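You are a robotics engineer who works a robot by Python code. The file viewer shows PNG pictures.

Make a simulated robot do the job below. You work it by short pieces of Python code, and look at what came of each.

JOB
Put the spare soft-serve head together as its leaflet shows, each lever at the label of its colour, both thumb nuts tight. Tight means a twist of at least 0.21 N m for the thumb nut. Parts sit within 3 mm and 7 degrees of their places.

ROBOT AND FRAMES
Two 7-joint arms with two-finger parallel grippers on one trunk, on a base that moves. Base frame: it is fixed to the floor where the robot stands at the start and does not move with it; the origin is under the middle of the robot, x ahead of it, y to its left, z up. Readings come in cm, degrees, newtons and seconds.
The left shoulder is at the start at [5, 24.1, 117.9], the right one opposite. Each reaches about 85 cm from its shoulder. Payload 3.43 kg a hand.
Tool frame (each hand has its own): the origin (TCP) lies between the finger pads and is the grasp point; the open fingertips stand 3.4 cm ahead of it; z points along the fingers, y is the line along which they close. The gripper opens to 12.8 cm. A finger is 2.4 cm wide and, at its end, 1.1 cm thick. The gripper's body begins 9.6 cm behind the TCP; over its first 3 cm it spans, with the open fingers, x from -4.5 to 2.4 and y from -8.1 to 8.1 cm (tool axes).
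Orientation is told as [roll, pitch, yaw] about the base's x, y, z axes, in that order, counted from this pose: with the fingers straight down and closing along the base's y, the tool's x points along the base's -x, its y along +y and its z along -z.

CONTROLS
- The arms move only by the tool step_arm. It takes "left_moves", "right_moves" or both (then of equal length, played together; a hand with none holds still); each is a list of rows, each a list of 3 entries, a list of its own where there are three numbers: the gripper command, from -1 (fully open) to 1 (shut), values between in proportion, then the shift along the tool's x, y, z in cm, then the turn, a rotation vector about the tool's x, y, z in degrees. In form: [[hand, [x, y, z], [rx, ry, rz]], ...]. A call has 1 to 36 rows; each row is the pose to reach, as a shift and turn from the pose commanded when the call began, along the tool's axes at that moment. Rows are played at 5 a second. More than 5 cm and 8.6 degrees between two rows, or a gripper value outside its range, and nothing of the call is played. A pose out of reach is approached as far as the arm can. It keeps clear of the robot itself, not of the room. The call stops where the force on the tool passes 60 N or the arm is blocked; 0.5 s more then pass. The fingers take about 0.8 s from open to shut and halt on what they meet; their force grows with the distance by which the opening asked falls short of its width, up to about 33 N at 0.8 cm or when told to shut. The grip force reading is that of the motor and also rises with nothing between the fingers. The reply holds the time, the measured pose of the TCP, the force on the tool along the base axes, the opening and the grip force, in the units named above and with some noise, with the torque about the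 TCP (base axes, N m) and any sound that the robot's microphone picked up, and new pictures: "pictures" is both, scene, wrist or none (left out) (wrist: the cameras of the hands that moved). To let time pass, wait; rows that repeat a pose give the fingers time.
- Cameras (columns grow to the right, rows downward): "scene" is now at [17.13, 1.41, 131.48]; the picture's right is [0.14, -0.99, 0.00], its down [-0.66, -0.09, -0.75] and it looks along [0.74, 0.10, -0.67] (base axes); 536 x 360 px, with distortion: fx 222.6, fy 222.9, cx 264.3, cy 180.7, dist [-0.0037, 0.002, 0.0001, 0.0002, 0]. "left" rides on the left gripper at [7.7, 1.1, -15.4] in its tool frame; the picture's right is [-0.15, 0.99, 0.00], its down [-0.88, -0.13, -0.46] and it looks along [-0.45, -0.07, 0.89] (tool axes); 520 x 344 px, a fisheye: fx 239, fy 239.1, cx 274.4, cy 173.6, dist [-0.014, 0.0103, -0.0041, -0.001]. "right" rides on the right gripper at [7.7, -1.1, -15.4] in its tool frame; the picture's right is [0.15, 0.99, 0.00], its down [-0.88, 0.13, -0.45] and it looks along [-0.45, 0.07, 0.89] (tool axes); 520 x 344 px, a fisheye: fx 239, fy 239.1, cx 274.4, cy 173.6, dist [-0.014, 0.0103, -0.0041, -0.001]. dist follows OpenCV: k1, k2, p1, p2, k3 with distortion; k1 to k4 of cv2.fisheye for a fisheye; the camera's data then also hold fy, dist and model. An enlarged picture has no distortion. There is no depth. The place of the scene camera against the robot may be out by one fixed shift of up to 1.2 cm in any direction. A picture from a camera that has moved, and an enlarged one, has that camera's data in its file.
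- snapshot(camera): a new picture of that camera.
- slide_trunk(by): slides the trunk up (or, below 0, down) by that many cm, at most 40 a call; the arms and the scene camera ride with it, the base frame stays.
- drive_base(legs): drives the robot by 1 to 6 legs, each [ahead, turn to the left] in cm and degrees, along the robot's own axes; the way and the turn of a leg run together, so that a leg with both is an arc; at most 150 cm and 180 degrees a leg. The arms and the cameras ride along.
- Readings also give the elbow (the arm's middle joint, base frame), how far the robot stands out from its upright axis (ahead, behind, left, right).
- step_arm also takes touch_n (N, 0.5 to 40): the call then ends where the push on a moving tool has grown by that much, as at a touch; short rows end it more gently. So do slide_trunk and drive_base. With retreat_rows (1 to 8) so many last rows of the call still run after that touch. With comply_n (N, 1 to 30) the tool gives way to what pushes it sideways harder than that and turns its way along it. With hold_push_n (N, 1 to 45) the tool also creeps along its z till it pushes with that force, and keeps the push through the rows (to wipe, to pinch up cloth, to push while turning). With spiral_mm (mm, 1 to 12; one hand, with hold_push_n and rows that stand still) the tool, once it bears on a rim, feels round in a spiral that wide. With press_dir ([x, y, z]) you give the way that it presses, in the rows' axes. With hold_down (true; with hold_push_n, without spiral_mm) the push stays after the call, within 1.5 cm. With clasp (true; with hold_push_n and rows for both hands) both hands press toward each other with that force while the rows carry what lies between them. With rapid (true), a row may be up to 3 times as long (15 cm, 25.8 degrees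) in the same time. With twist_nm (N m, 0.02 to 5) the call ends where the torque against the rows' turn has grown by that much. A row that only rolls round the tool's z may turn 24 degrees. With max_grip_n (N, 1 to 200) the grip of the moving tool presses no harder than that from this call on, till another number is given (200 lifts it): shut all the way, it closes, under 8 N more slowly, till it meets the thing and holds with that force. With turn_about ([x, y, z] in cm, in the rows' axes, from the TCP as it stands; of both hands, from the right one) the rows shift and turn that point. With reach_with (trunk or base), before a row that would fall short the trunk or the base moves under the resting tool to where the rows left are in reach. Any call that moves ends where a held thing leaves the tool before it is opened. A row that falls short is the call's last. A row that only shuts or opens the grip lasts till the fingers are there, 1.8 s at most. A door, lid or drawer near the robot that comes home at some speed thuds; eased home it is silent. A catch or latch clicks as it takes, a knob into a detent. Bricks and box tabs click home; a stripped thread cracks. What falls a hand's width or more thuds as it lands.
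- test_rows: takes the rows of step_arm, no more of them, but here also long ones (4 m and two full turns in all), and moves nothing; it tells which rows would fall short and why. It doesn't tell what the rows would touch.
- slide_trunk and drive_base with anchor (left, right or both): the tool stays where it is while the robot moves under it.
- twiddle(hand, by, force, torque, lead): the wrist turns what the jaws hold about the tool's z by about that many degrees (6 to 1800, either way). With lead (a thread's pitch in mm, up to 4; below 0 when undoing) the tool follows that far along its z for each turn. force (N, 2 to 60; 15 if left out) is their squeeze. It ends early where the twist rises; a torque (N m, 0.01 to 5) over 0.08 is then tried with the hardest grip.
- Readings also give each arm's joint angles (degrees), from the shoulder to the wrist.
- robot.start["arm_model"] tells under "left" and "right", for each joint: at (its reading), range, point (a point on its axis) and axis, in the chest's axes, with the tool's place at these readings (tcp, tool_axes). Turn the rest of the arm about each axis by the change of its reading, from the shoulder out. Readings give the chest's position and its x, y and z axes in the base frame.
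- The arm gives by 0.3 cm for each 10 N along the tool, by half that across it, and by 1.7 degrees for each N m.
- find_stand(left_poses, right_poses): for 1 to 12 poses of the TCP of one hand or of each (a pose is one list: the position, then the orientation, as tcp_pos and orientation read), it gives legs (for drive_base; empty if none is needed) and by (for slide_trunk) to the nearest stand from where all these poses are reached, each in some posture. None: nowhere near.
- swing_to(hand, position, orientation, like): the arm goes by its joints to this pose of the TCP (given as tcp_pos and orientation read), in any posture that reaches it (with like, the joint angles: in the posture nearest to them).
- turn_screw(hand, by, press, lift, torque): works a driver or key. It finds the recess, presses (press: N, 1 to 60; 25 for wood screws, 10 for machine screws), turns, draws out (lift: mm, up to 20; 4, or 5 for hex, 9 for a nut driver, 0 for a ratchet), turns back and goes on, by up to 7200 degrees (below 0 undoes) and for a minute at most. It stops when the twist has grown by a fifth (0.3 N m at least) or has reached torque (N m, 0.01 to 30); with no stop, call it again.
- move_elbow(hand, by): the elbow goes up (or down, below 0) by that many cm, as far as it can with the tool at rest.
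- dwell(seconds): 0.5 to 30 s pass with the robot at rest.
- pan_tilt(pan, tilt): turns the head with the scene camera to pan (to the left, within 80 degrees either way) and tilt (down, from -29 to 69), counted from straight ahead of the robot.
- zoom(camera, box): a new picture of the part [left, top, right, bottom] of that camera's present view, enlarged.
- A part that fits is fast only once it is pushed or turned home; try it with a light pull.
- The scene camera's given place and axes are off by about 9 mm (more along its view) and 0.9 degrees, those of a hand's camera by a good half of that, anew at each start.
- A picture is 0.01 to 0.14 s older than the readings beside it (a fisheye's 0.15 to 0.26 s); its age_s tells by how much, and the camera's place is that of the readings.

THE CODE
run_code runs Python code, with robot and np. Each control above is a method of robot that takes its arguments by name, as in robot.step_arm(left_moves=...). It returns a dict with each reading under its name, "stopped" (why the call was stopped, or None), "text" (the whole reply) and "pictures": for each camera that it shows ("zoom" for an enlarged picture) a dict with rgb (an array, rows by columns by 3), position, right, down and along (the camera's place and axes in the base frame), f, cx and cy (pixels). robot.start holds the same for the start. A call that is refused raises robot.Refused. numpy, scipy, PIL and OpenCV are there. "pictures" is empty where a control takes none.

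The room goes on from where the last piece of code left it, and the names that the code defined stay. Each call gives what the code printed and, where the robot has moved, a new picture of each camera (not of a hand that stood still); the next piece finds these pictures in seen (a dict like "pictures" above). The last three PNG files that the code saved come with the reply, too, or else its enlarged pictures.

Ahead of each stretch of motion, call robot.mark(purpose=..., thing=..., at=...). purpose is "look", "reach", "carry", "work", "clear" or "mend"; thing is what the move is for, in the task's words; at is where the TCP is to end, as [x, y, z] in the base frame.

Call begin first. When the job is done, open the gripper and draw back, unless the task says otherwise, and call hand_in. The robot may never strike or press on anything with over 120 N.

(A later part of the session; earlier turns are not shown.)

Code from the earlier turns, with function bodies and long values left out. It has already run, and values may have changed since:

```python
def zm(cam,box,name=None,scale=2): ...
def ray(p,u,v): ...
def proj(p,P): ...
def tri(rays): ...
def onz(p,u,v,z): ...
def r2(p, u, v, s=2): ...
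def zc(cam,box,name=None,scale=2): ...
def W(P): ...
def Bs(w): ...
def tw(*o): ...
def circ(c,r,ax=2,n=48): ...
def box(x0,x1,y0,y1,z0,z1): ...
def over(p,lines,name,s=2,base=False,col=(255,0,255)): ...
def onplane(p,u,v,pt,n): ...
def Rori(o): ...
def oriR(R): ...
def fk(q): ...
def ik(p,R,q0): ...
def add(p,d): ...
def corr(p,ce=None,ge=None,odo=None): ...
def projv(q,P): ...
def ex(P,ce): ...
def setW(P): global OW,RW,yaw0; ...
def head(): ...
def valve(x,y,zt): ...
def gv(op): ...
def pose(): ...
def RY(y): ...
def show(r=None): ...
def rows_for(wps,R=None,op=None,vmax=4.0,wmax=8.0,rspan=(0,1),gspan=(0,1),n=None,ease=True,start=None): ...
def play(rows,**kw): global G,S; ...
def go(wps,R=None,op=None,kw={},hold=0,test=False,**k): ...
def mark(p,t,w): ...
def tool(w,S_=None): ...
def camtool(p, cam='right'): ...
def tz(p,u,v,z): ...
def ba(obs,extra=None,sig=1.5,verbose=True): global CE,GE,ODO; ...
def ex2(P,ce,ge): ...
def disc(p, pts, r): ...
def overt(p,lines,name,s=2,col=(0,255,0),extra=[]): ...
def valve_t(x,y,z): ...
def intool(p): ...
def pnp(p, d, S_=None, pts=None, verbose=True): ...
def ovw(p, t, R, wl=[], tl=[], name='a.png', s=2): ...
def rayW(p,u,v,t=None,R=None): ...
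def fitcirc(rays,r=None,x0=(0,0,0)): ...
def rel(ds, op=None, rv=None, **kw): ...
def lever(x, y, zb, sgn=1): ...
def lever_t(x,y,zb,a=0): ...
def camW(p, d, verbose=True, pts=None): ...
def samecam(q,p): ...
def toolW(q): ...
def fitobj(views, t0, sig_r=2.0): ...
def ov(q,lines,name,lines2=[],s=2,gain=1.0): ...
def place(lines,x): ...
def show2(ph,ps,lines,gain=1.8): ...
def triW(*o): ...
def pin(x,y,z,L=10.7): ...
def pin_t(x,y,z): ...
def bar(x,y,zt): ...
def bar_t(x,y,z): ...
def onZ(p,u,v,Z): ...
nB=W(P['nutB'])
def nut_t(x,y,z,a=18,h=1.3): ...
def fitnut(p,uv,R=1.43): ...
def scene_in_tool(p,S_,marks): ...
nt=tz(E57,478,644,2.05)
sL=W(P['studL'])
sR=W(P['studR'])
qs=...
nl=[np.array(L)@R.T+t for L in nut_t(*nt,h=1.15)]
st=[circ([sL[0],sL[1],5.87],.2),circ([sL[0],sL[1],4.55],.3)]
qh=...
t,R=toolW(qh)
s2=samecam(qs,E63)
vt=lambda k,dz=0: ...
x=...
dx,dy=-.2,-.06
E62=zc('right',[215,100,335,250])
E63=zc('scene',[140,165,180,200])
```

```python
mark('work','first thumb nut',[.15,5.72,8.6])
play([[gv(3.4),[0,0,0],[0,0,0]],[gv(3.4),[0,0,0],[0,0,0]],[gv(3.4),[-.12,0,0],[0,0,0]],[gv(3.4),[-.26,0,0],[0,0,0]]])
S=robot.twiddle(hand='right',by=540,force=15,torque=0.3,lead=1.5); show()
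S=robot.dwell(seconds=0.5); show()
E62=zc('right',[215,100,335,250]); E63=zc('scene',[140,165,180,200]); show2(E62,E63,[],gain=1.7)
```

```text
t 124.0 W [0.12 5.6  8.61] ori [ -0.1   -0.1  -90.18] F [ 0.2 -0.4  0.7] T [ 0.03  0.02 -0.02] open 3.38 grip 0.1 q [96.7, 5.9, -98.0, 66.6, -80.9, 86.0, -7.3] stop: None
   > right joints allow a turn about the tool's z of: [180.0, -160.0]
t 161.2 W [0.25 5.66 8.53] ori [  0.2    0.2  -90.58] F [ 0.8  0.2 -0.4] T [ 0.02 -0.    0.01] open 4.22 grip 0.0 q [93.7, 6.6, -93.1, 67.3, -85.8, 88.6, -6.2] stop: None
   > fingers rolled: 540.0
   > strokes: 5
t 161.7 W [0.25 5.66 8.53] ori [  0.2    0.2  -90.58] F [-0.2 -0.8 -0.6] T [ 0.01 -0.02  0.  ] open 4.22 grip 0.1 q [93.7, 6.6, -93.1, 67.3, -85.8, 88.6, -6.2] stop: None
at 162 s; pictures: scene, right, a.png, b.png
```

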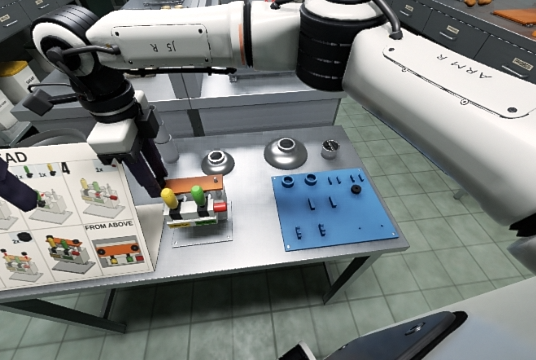

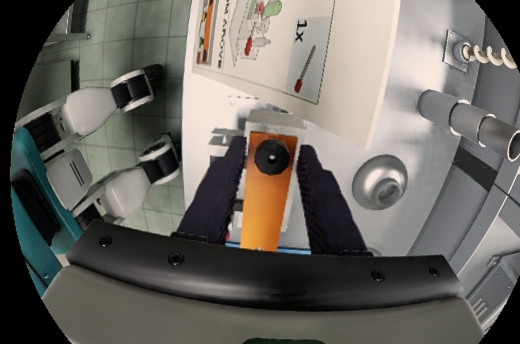

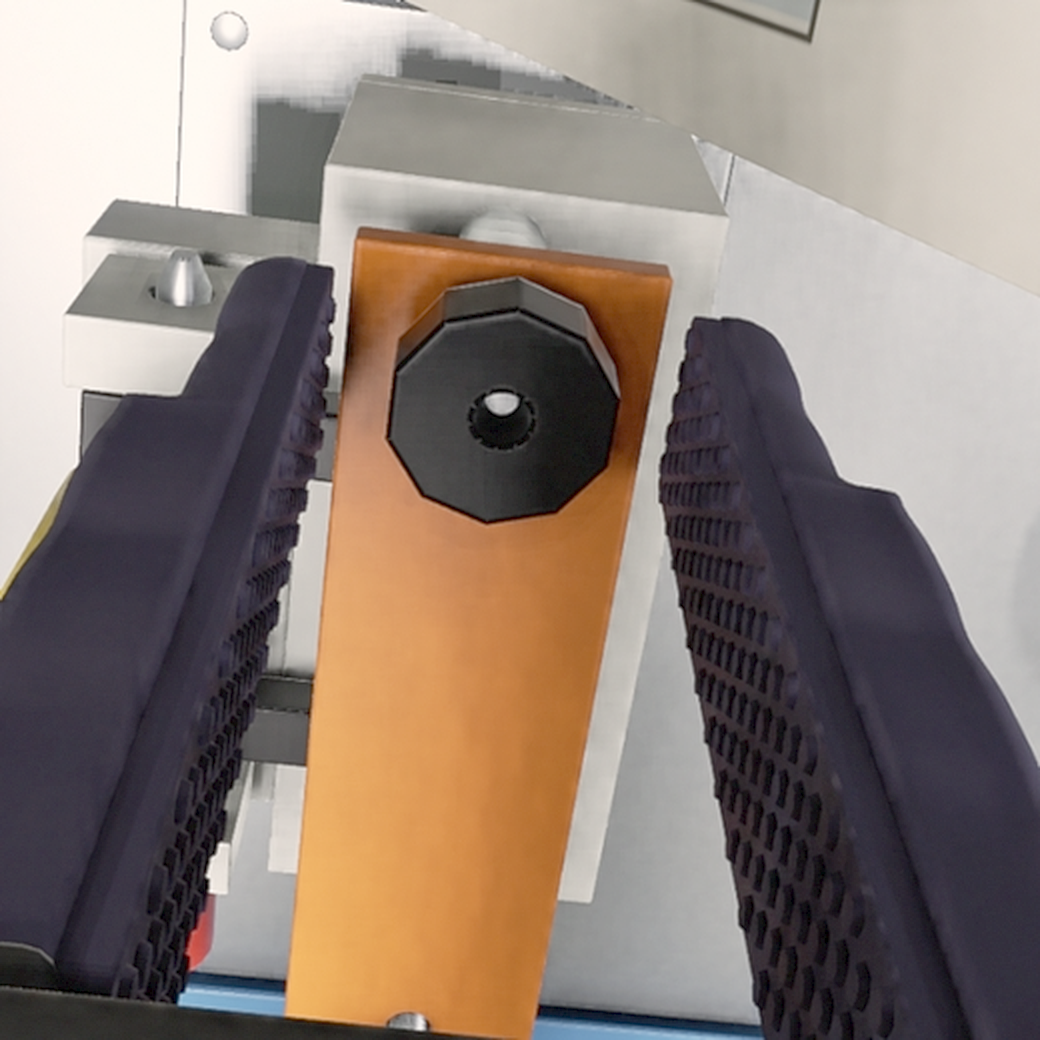

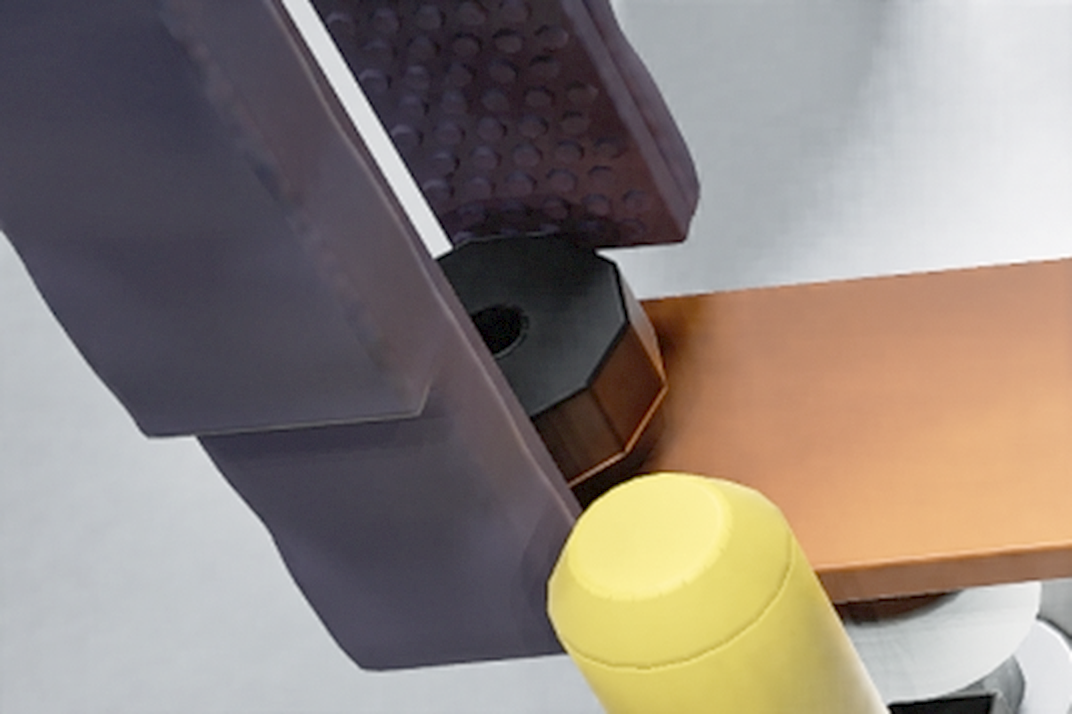

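```python
qh=camW(E62,dict(bsFL=(229,30),bodyFL=(325,163),bodyBL=(729,215),lFLt=(65,314),lFRt=(63,385),bodyBR=(593,903)))
t,R=toolW(qh); print(t.round(2),oriR(R).round(2))
s2=samecam(qs,E63)
print('nut',triW((qh,502,419),(s2,489,331)),triW((qh,490,522),(s2,627,323)))
print('far tip corner',triW((qh,659,481),(s2,686,241)))
print('bar corner',triW((qh,356,239),(s2,385,609)))
print(tz(E62,502,419,1.9))
```

```text
right dx [-0.03  0.04 -0.28  0.03 -0.13 -0.19] res [1.0, 1.0, 1.0, 2.0, 1.0, 0.0]
[-0.02  5.67  8.28] [  0.25   0.25 -90.69]
nut (array([-0.02,  5.83,  6.53]), [0.01, 0.01]) (array([-0.01,  4.46,  6.47]), [0.02, 0.02])
far tip corner (array([2.19, 4.65, 5.21]), [0.02, 0.02])
bar corner (array([-2.  ,  7.19,  4.67]), [0.01, 0.01])
[ 0.09726666 -0.00646194  1.9       ]
at 162 s; pictures: none, as the robot has not moved
```

```python
mark('work','first thumb nut',[.15,5.7,8.25])
S=robot.twiddle(hand='right',by=1500,force=15,torque=0.3,lead=1.0); show()
E62=zc('right',[215,100,335,250]); E63=zc('scene',[140,165,180,200]); show2(E62,E63,[],gain=1.7)
```

```text
t 227.7 W [0.07 5.73 8.16] ori [   0.3     0.5  -103.68] F [-0.5 -0.2 -0.1] T [-0.01  0.01  0.  ] open 4.27 grip 0.0 q [91.2, 6.6, -89.7, 67.3, -89.4, 90.5, 7.1] stop: the twist at the wrist rose to the torque asked for
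   > fingers rolled: 910.0
   > strokes: 8
   > stopped: the twist at the wrist rose to the torque asked for
at 228 s; pictures: scene, right, a.png, b.png
```

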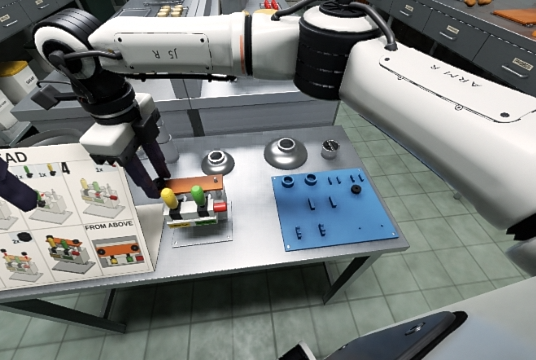

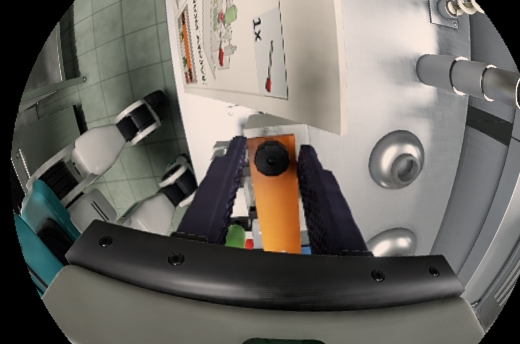

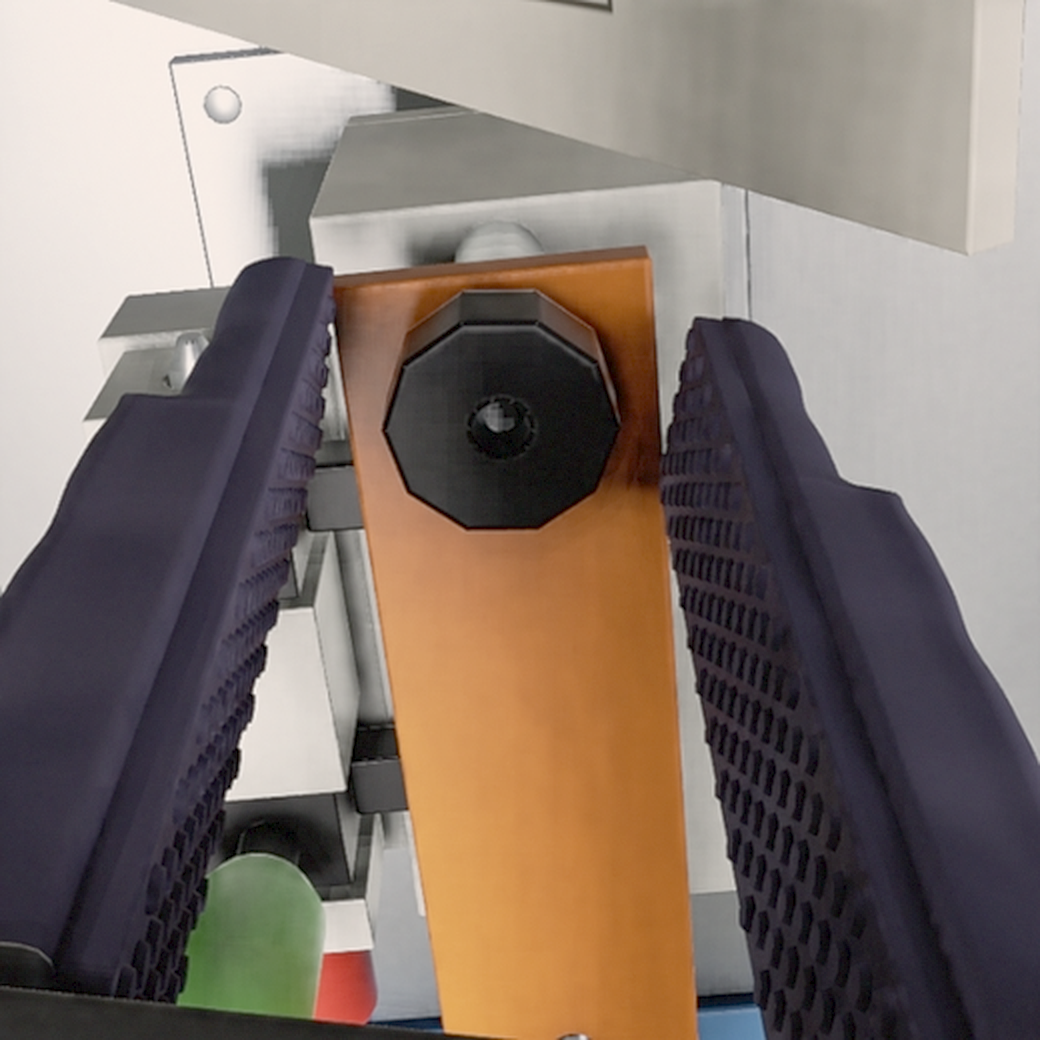

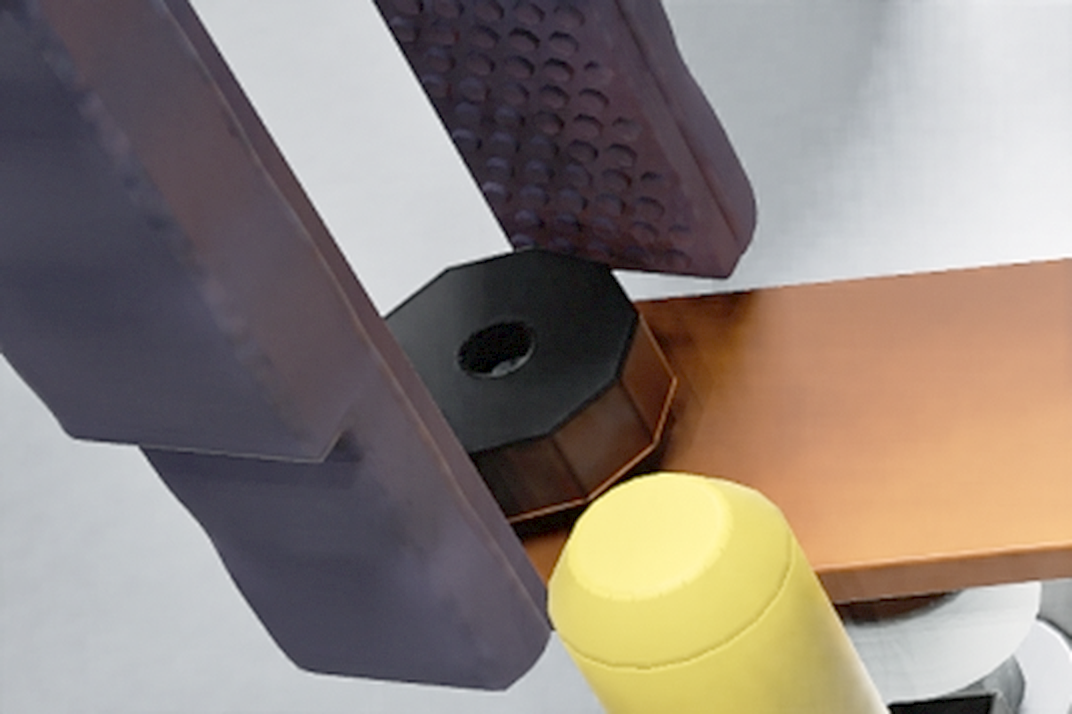

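```python
G=gv(S['right_opening'])
c=W(pose()[0]); tgt=[nB[0]+.08,nB[1]+.12,nB[2]-1.25+3.4]
mark('clear','first thumb nut',c+[0,0,5])
go([c+[0,0,3.0],c+[.4,-2.0,5.3]],None,None,vmax=1.8,ease=True)
mark('reach','second thumb nut',tgt)
go([[1.2,-9,13.2],[3.4,-36,6],[tgt[0],tgt[1],-2.8],tgt],RY(-54),4.0,vmax=4.2,rspan=(.15,.8),gspan=(0.2,.45))
S=robot.dwell(seconds=0.5); show()
S16=S; E65=zc('right',[235,115,315,195]); overt(E65,nut_t(0,0,2.05),'a.png')
E66=zc('scene',[330,165,385,210],'b.png')
```

```text
t 229.1 W [ 0.5   3.86 13.62] ori [   0.3     0.6  -103.68] F [-0.7 -0.3 -0.2] T [-0.05 -0.02  0.03] open 4.27 grip 0.0 q [95.9, 9.9, -86.9, 70.3, -86.3, 95.4, 7.1] stop: None
   > right joints allow a turn about the tool's z of: [160.0, -170.0]
t 233.1 W [  3.96 -43.74  -6.32] ori [ -0.1   -0.1  -53.98] F [-0.1  0.1 -0.1] T [-0.04 -0.02 -0.03] open 4.04 grip 0.0 q [69.8, 83.3, -92.5, 101.0, -97.1, 68.5, -84.1] stop: None
   > right joints allow a turn about the tool's z of: [250.0, -80.0]
t 233.6 W [  3.98 -43.76  -6.34] ori [ -0.1   -0.1  -53.98] F [-0.6  0.4 -0.3] T [-0.   -0.01 -0.02] open 4.04 grip 0.0 q [69.8, 83.3, -92.6, 101.0, -97.1, 68.4, -84.1] stop: None
at 234 s; pictures: scene, right, a.png, b.png
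```

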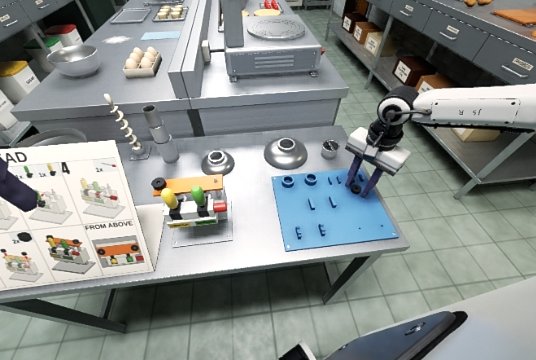

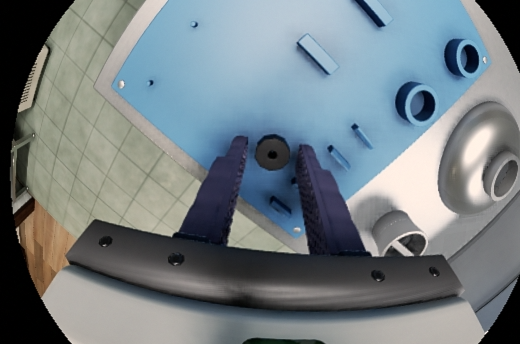

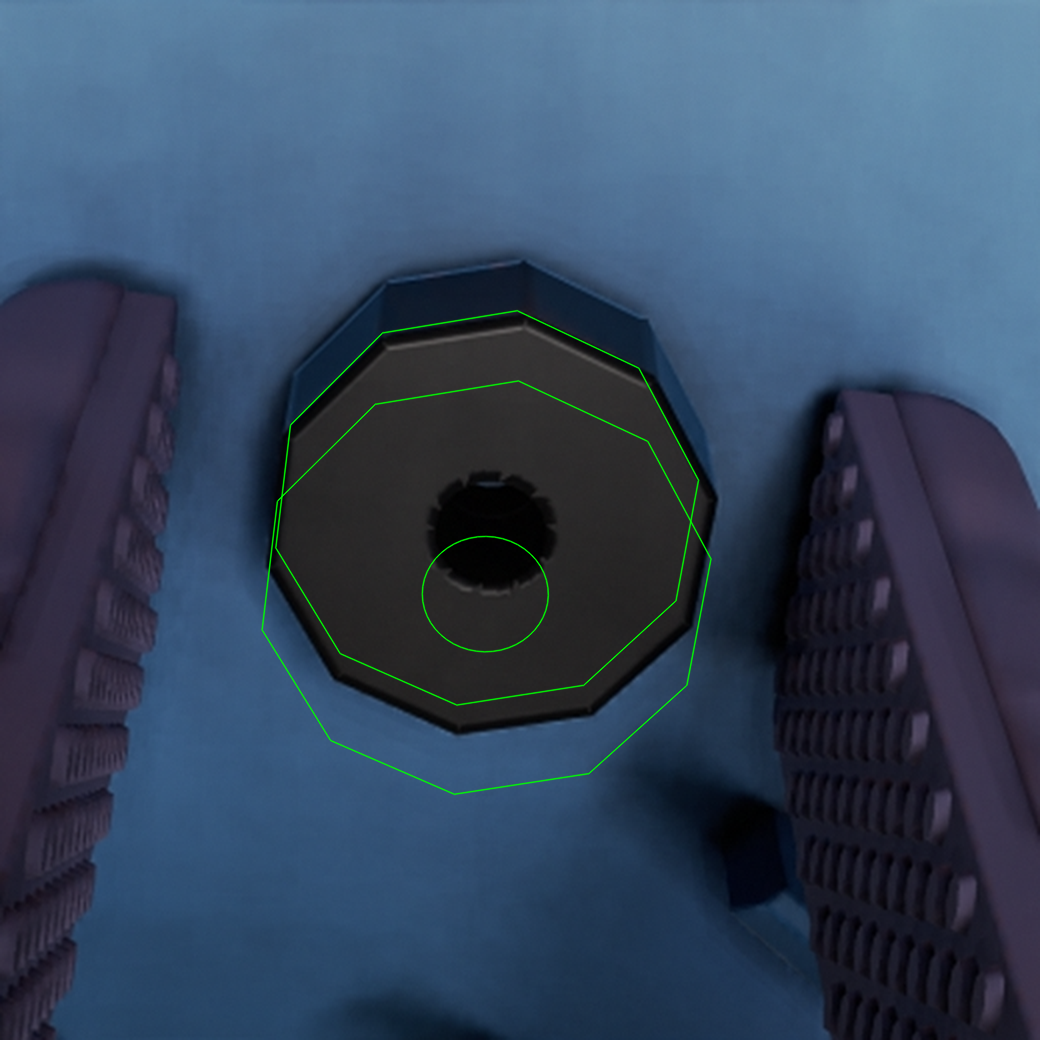

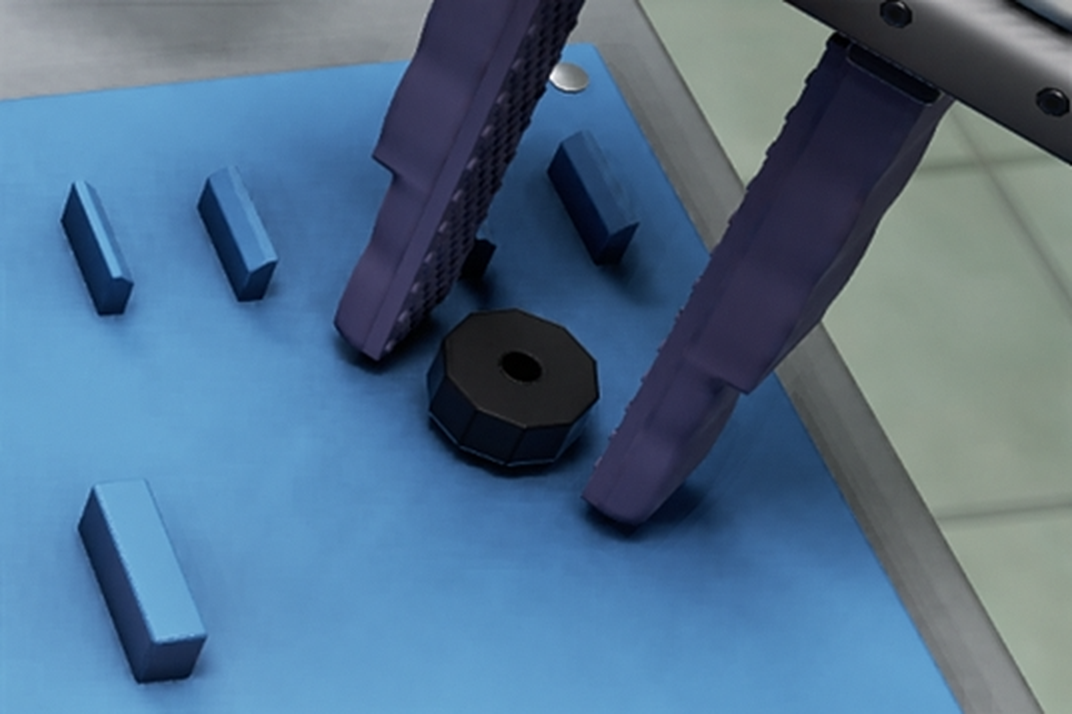

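```python
qs_=scene_in_tool(E66,S16,[((1.17,2.17,3.4),(378,360)),((1.17,-2.17,3.4),(583,497))])
n_,e=triW((qs_,520,367),(intool(E65),492,533)); print(n_,e)
zt=float(np.clip(n_[2],1.8,2.3)); n2=tz(E65,492,533,zt); print(n2)
mark('reach','second thumb nut',[nB[0],nB[1],-6.45])
sh=[float(n2[0]),float(n2[1]),float(np.clip(zt-1.95,-.1,.15))]; print(sh)
play([[gv(3.6),[sh[0]*.6,sh[1]*.6,sh[2]*.6],[0,0,0]],[gv(3.2),sh,[0,0,0]],[gv(2.9),sh,[0,0,0]],[1,sh,[0,0,0]],[1,sh,[0,0,0]],[1,sh,[0,0,0]]])
E67=zc('right',[235,115,315,195]); overt(E67,nut_t(0,0,1.95),'a.png')
```

```text
shift [0.11 0.16 0.01] [-2. -1.  1.  1.]
[0.25 0.03 2.46] [0.02, 0.02]
[3.07438239e-01 4.51669349e-04 2.30000000e+00]
[0.3074382385183778, 0.00045166934946827553, 0.15]
t 235.3 W [  3.7  -43.64  -6.48] ori [ -0.1   -0.1  -53.98] F [ 0.  -0.8  0. ] T [0.01 0.01 0.01] open 2.68 grip 33.0 q [69.5, 83.2, -92.6, 101.5, -97.4, 68.2, -83.5] stop: None
   > right joints allow a turn about the tool's z of: [250.0, -80.0]
at 235 s; pictures: scene, right, a.png
```

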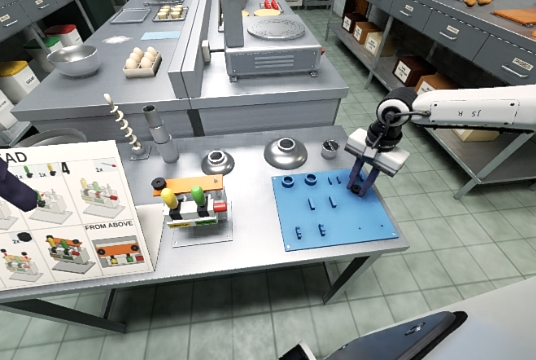

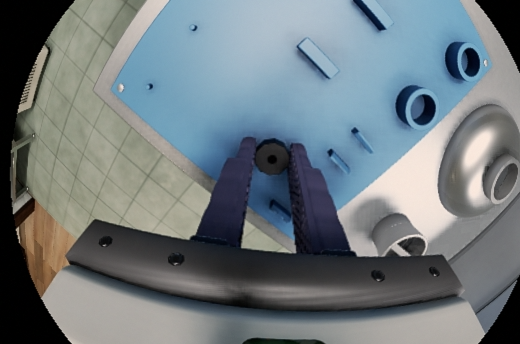

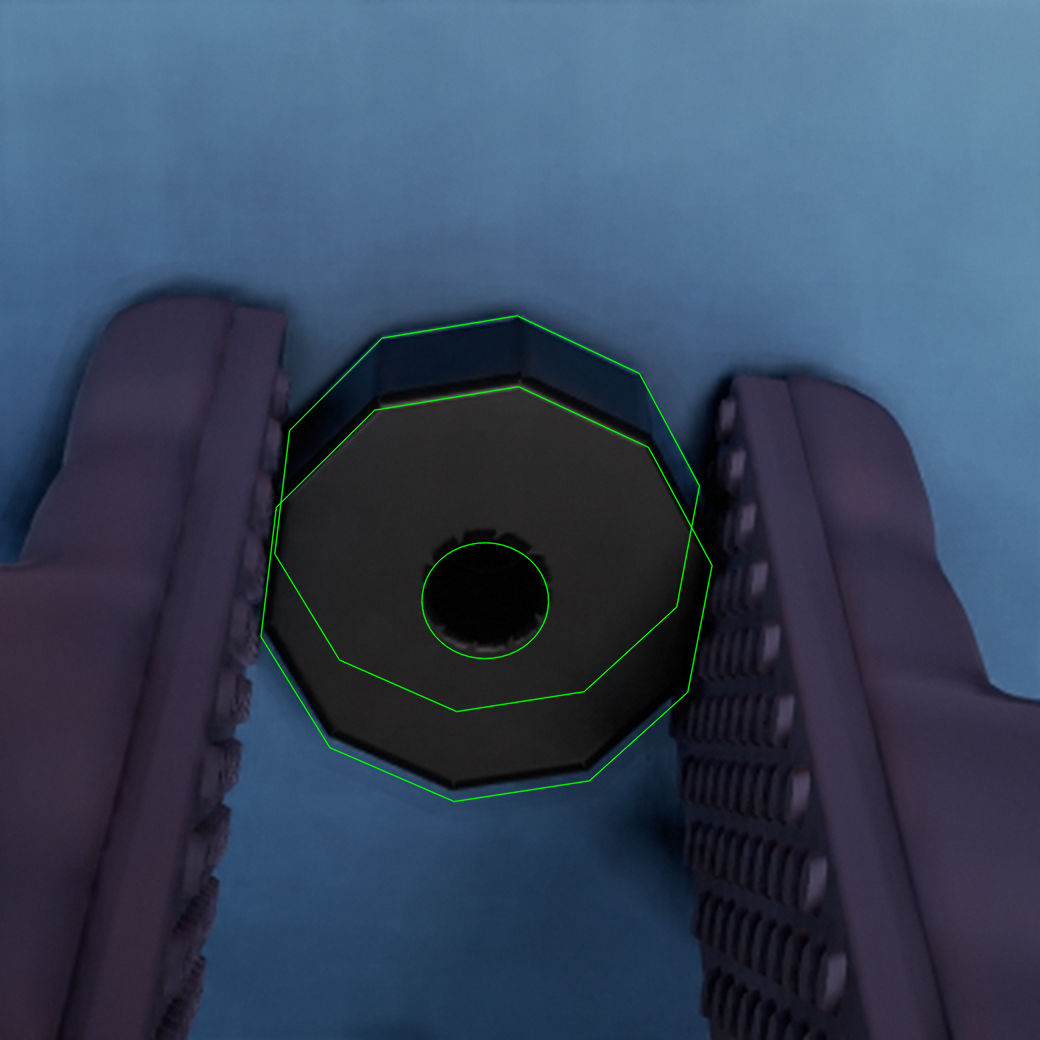

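```python
c=W(pose()[0]); tgt=[sR[0]+.12,sR[1]-.1,10.5]
mark('carry','second thumb nut',tgt)
go([c+[0,0,2.2],[3,-36,4.0],[.8,-17,11.6],[.2,-8,12.3],tgt],RY(-54),vmax=3.2)
S=robot.dwell(seconds=0.5); show()
E68=zc('right',[200,70,350,220]); E69=zc('scene',[175,165,235,230]); show2(E68,E69,[],gain=1.6)
```

```text
t 239.7 W [ 0.14 -5.73 10.35] ori [ -0.1   -0.1  -53.98] F [-0.1  0.4  0.5] T [ 0.    0.02 -0.03] open 2.68 grip 33.2 q [91.6, 27.8, -86.3, 91.7, -88.5, 94.5, -39.3] stop: None
   > right joints allow a turn about the tool's z of: [210.0, -130.0]
t 240.2 W [ 0.14 -5.71 10.33] ori [ -0.1   -0.1  -53.98] F [ 0.8 -0.6  0.1] T [ 0.01 -0.02  0.01] open 2.68 grip 33.0 q [91.5, 27.8, -86.3, 91.7, -88.5, 94.5, -39.4] stop: None
at 240 s; pictures: scene, right, a.png, b.png
```

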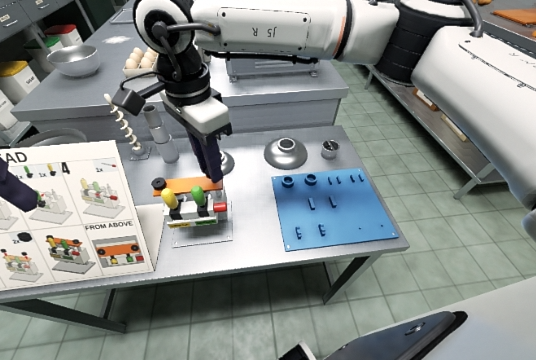

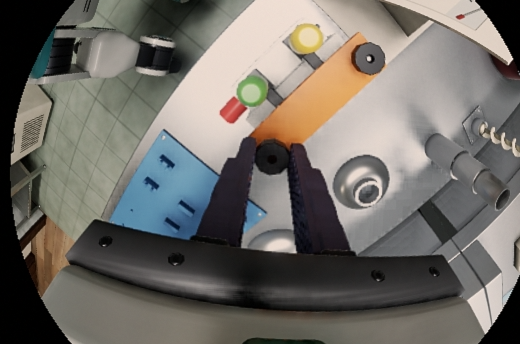

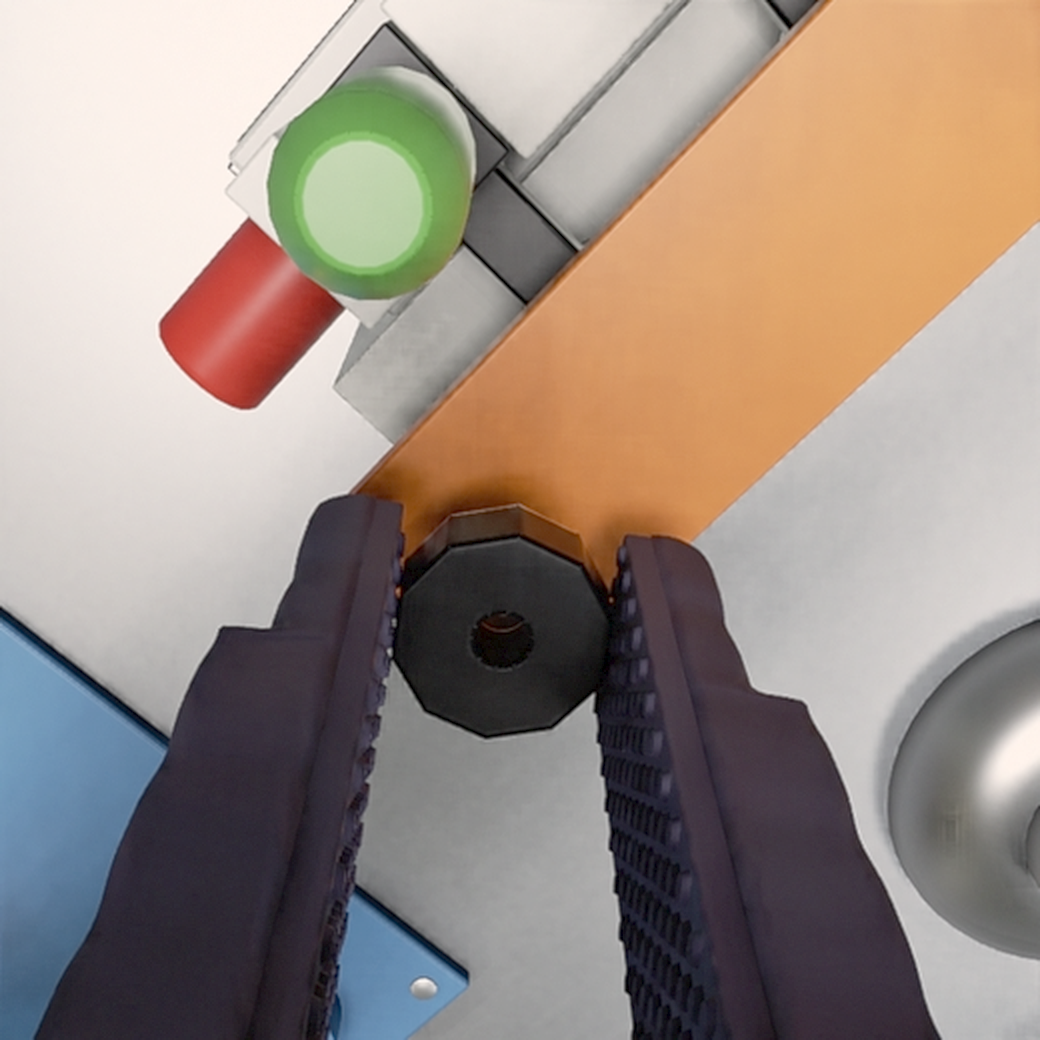

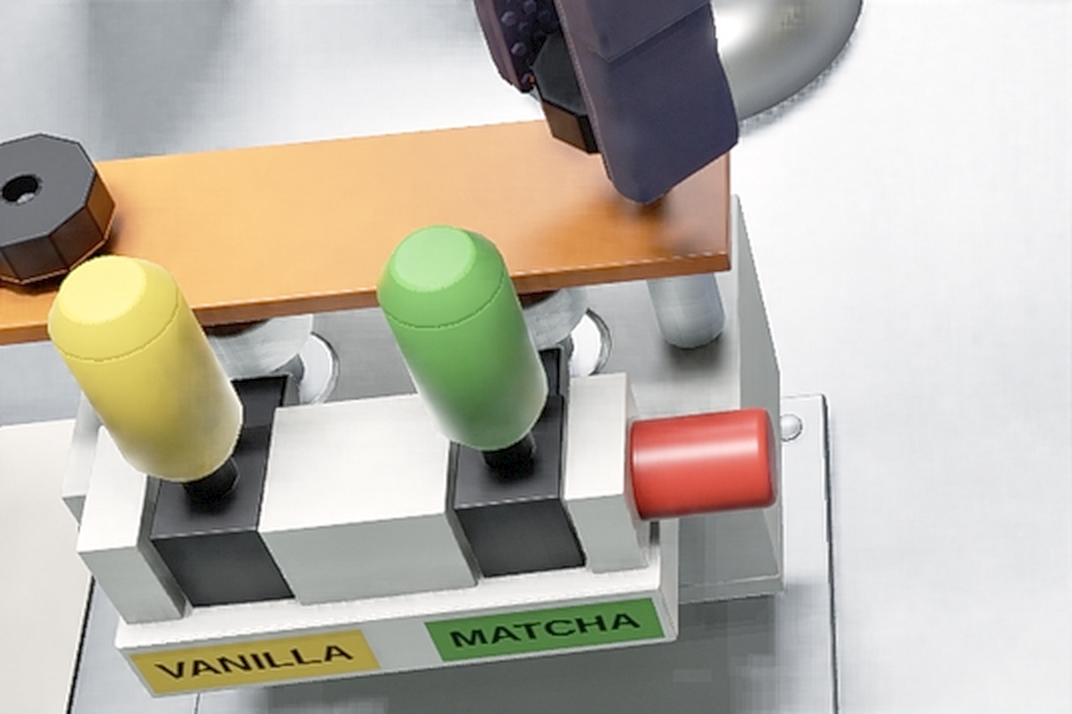

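```python
qh=camW(E68,dict(midFRt=(383,8),midBRt=(526,157),rFRt=(225,192),rBRt=(371,326),bodyFR=(333,387),tBL=(423,988)))
qs=camW(E69,dict(midFLt=(257,532),midFRt=(445,513),midBLt=(276,408),midFRb=(477,585),midFLb=(298,604),rFRt=(624,494),rFLt=(564,499),rBRt=(624,373),lFLt=(77,552),lFRt=(137,546),bodyBR=(737,194),bsBR=(790,427)))
t,R=toolW(qh); n2=tz(E68,502,639,2.1); print(t.round(2),oriR(R).round(2),n2.round(2),'nut top',(t+R@n2).round(2),sR.round(2))
E70=zc('scene',[192,158,232,192]); s2=samecam(qs,E70)
ov(s2,[circ([sR[0],sR[1],5.87],.2),circ([sR[0],sR[1],4.64],.3)],'b.png',[np.array(L)@R.T+t for L in nut_t(*n2,h=1.15)],gain=2.2)
```

```text
right dx [-0.07  0.15  0.01  0.1   0.04  0.02] res [2.0, 1.0, 2.0, 2.0, 1.0, 0.0]
scene dx [ 0.08 -0.1  -0.09  0.09 -0.    0.03] res [3.0, 1.0, 2.0, 1.0, 3.0, 1.0, 2.0, 2.0, 1.0, 1.0, 1.0, 2.0]
[ 0.06 -5.56 10.35] [-1.100e-01 -4.000e-02 -5.401e+01] [ 0.03 -0.    2.1 ] nut top [ 0.04 -5.54  8.25] [-0.   -5.83  5.86]
at 240 s; pictures: b.png
```

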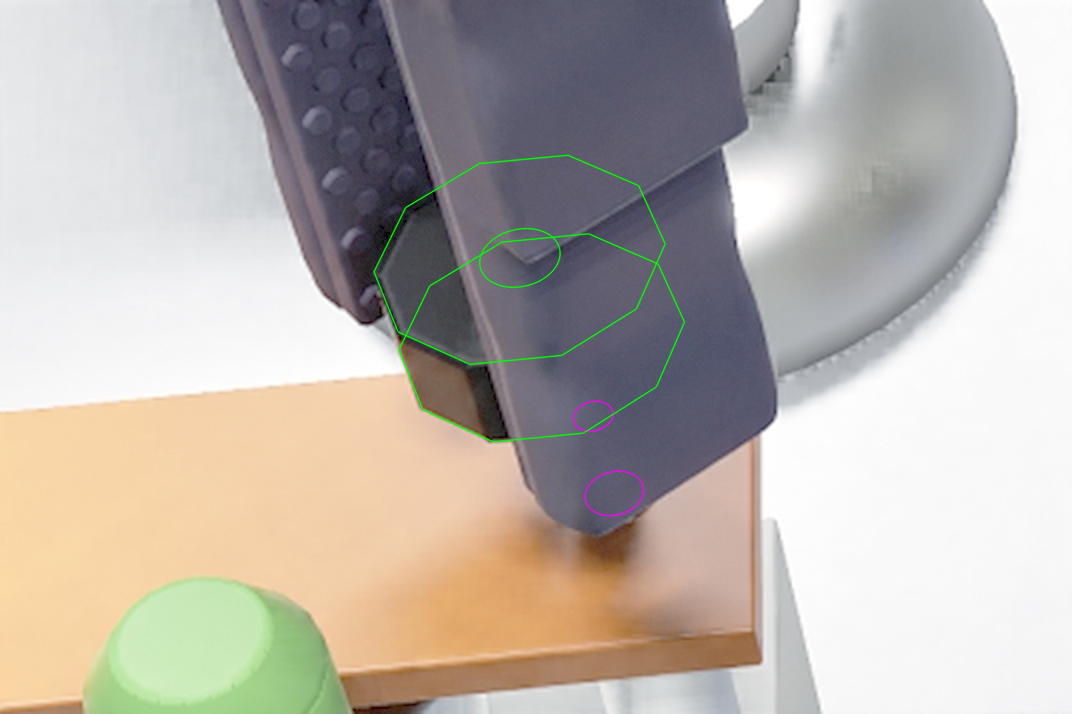

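```python
mark('carry','second thumb nut',[.1,-5.95,8.75])
dx,dy=-.05,-.29
rel([[dx*.6,dy*.6,-.12],[dx,dy,-.3]]+[[dx,dy,-z] for z in (.5,.68,.86,1.04,1.22,1.38,1.54,1.7,1.85,2.0)],touch_n=3)
E71=zc('right',[235,115,315,195],'a.png'); E72=zc('scene',[192,158,232,192],'b.png')
```

```text
t 242.4 W [ 0.12 -5.84  9.18] ori [ -0.1   -0.1  -53.98] F [ 0.6  1.2 -0.5] T [-0.01 -0.04 -0.03] open 2.68 grip 33.4 q [91.2, 28.7, -88.0, 92.7, -88.9, 92.6, -39.3] stop: stopped in row 9 (right hand): the force on the tool changed by as much as was asked; the commanded pose now lies on the row's line, as far along as the tool got
   > right joints allow a turn about the tool's z of: [210.0, -130.0]
   > stopped in row 9 (right hand): the force on the tool changed by as much as was asked; the commanded pose now lies on the row's line, as far along as the tool got
at 242 s; pictures: scene, right, a.png, b.png
```

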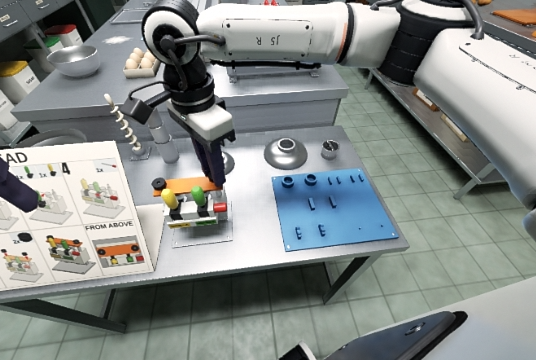

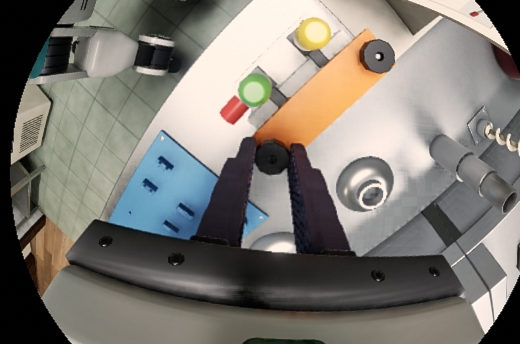

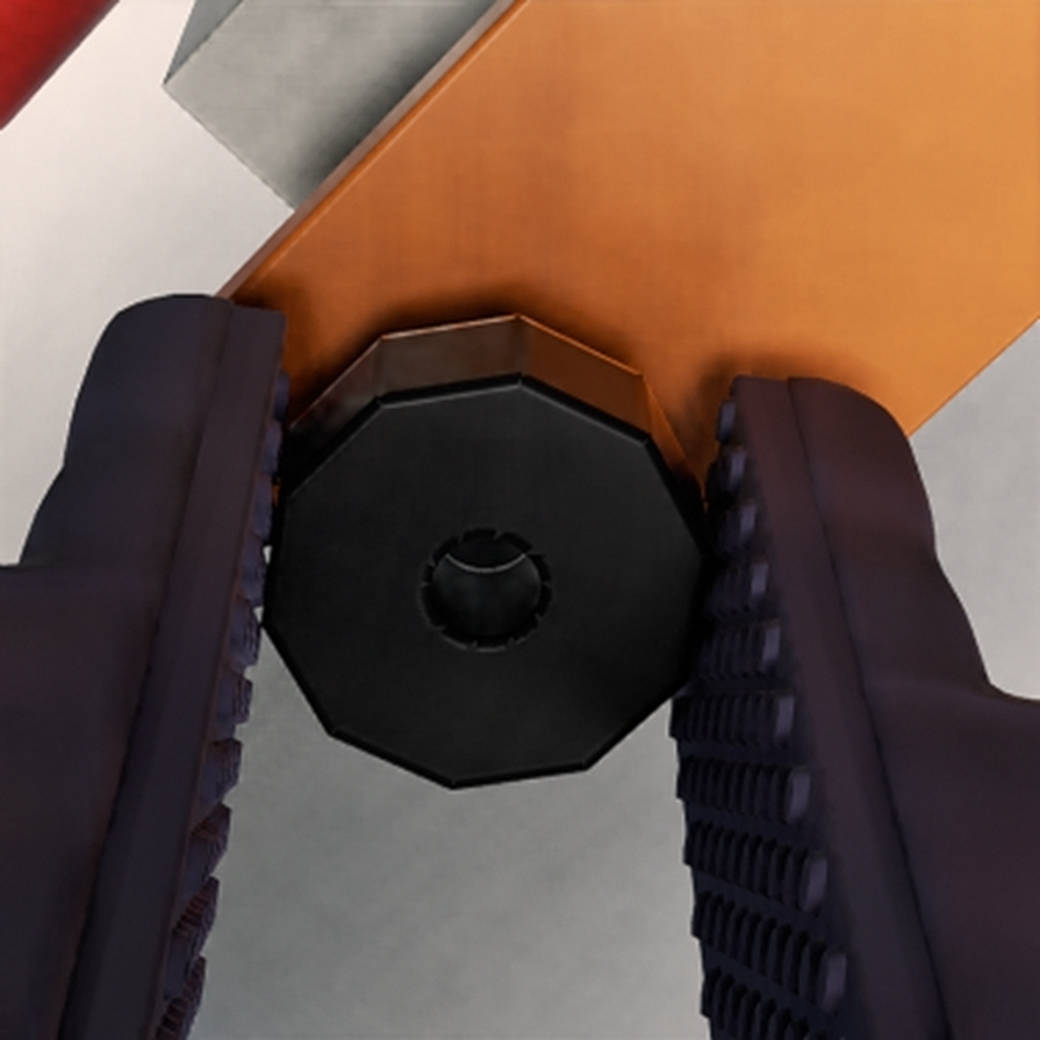

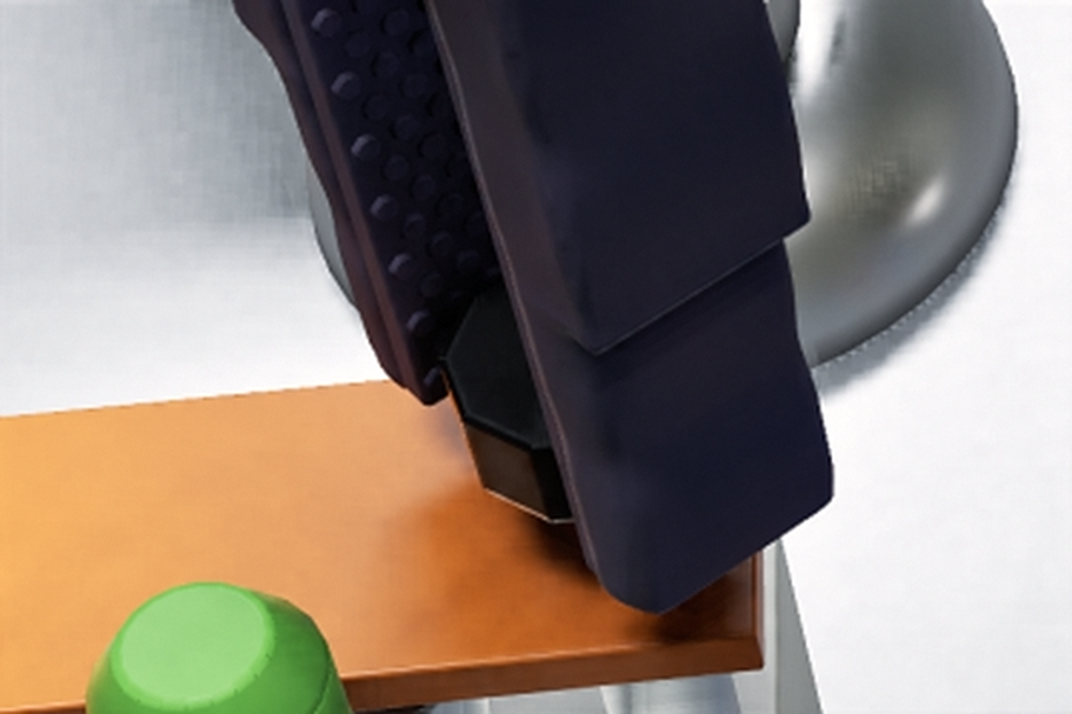

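```python
S=robot.dwell(seconds=0.5); show()
E68=zc('right',[200,40,350,220]); E69=zc('scene',[175,165,235,230]); show2(E68,E69,[],gain=1.6)
```

```text
t 242.9 W [ 0.12 -5.83  9.2 ] ori [ -0.1   -0.1  -53.98] F [ 0.5  0.8 -0.9] T [0.   0.   0.03] open 2.68 grip 33.5 q [91.2, 28.6, -88.0, 92.7, -88.9, 92.7, -39.3] stop: None
at 243 s; pictures: scene, a.png, b.png
```

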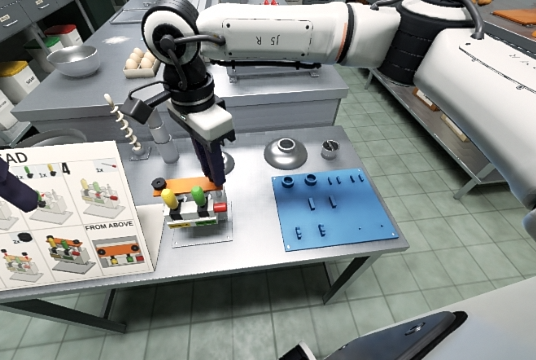

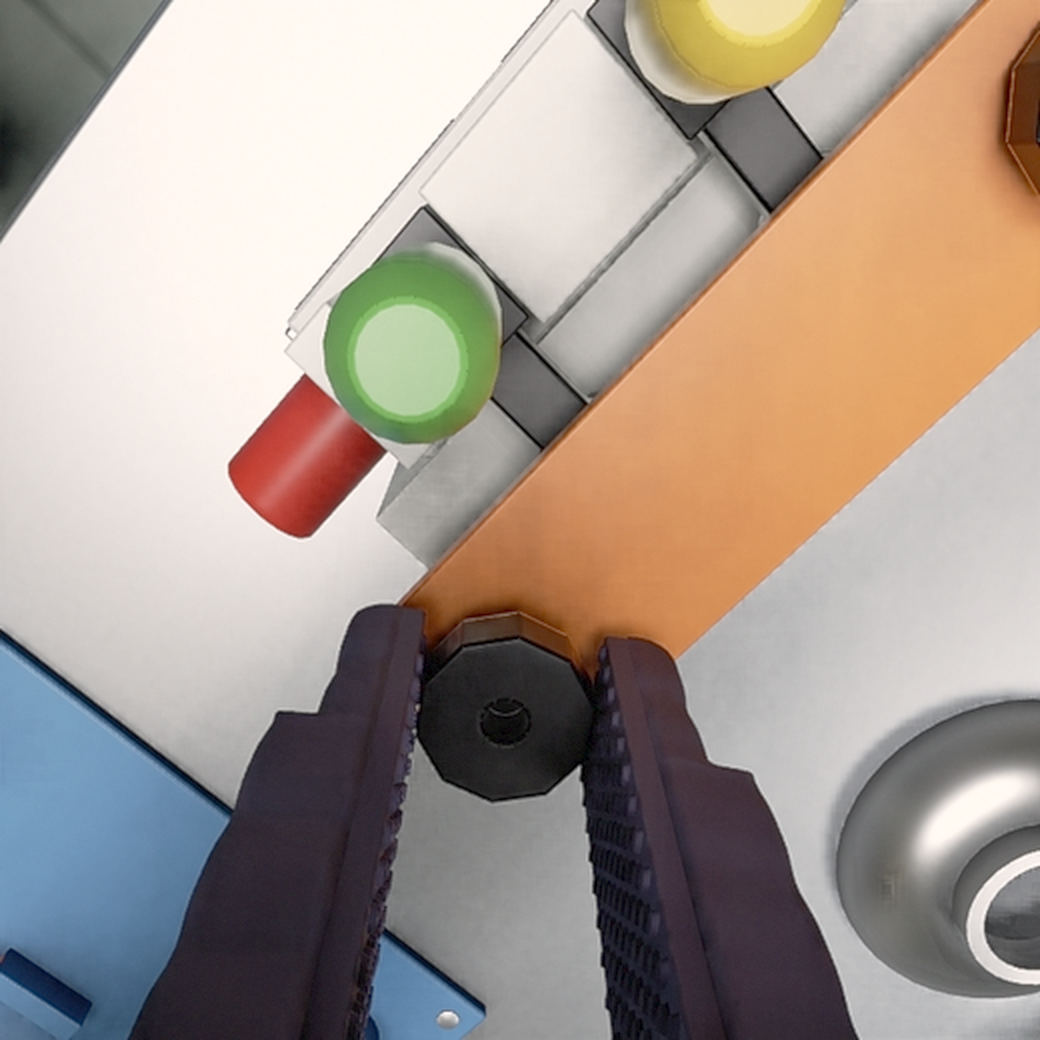

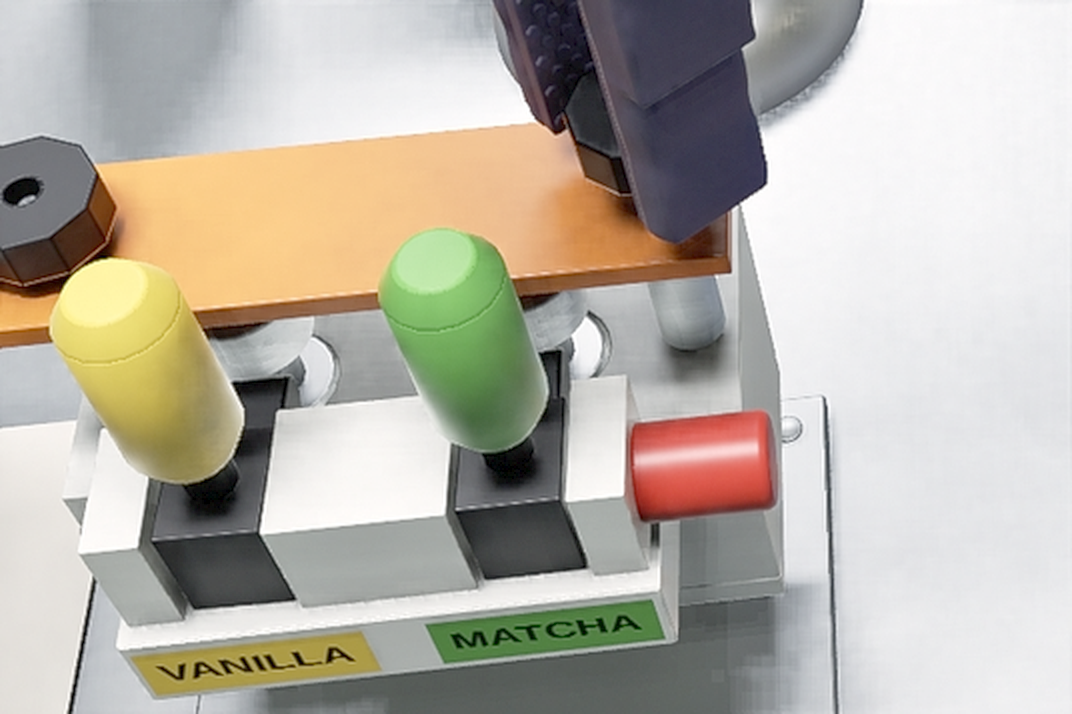

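```python
qh=camW(E68,dict(midFRt=(420,194),midFLt=(573,11),midBLt=(699,155),midBRt=(541,322),rFRt=(284,351),rBRt=(409,468),bodyFR=(376,518),tBL=(447,1020)))
t,R=toolW(qh); n2=tz(E68,505,721,2.1); print(t.round(2),oriR(R).round(2),n2.round(2),'nut top',(t+R@n2).round(2),sR.round(2))
qs=camW(E69,dict(midFLt=(259,535),midFRt=(447,516),midBLt=(277,411),midFRb=(478,588),midFLb=(300,607),rFRt=(625,497),rFLt=(565,502),rBRt=(625,376),lFLt=(79,555),lFRt=(139,549),bsBR=(790,429)))
E70=zc('scene',[192,158,232,192]); s2=samecam(qs,E70)
ov(s2,[circ([sR[0],sR[1],5.87],.2),circ([sR[0],sR[1],4.64],.3)],'b.png',[np.array(L)@R.T+t for L in nut_t(*n2,h=1.15)],gain=2.2)
```

```text
right dx [-0.01  0.01 -0.13  0.03  0.    0.07] res [2.0, 1.0, 2.0, 3.0, 1.0, 1.0, 1.0, 1.0]
[ 0.03 -5.94  9.13] [ -0.16  -0.1  -53.97] [ 0.04 -0.01  2.1 ] nut top [ 0.   -5.92  7.03] [-0.   -5.83  5.86]
scene dx [ 0.08 -0.09 -0.06  0.08 -0.01  0.03] res [3.0, 2.0, 2.0, 1.0, 2.0, 1.0, 2.0, 2.0, 1.0, 1.0, 2.0]
at 243 s; pictures: b.png
```

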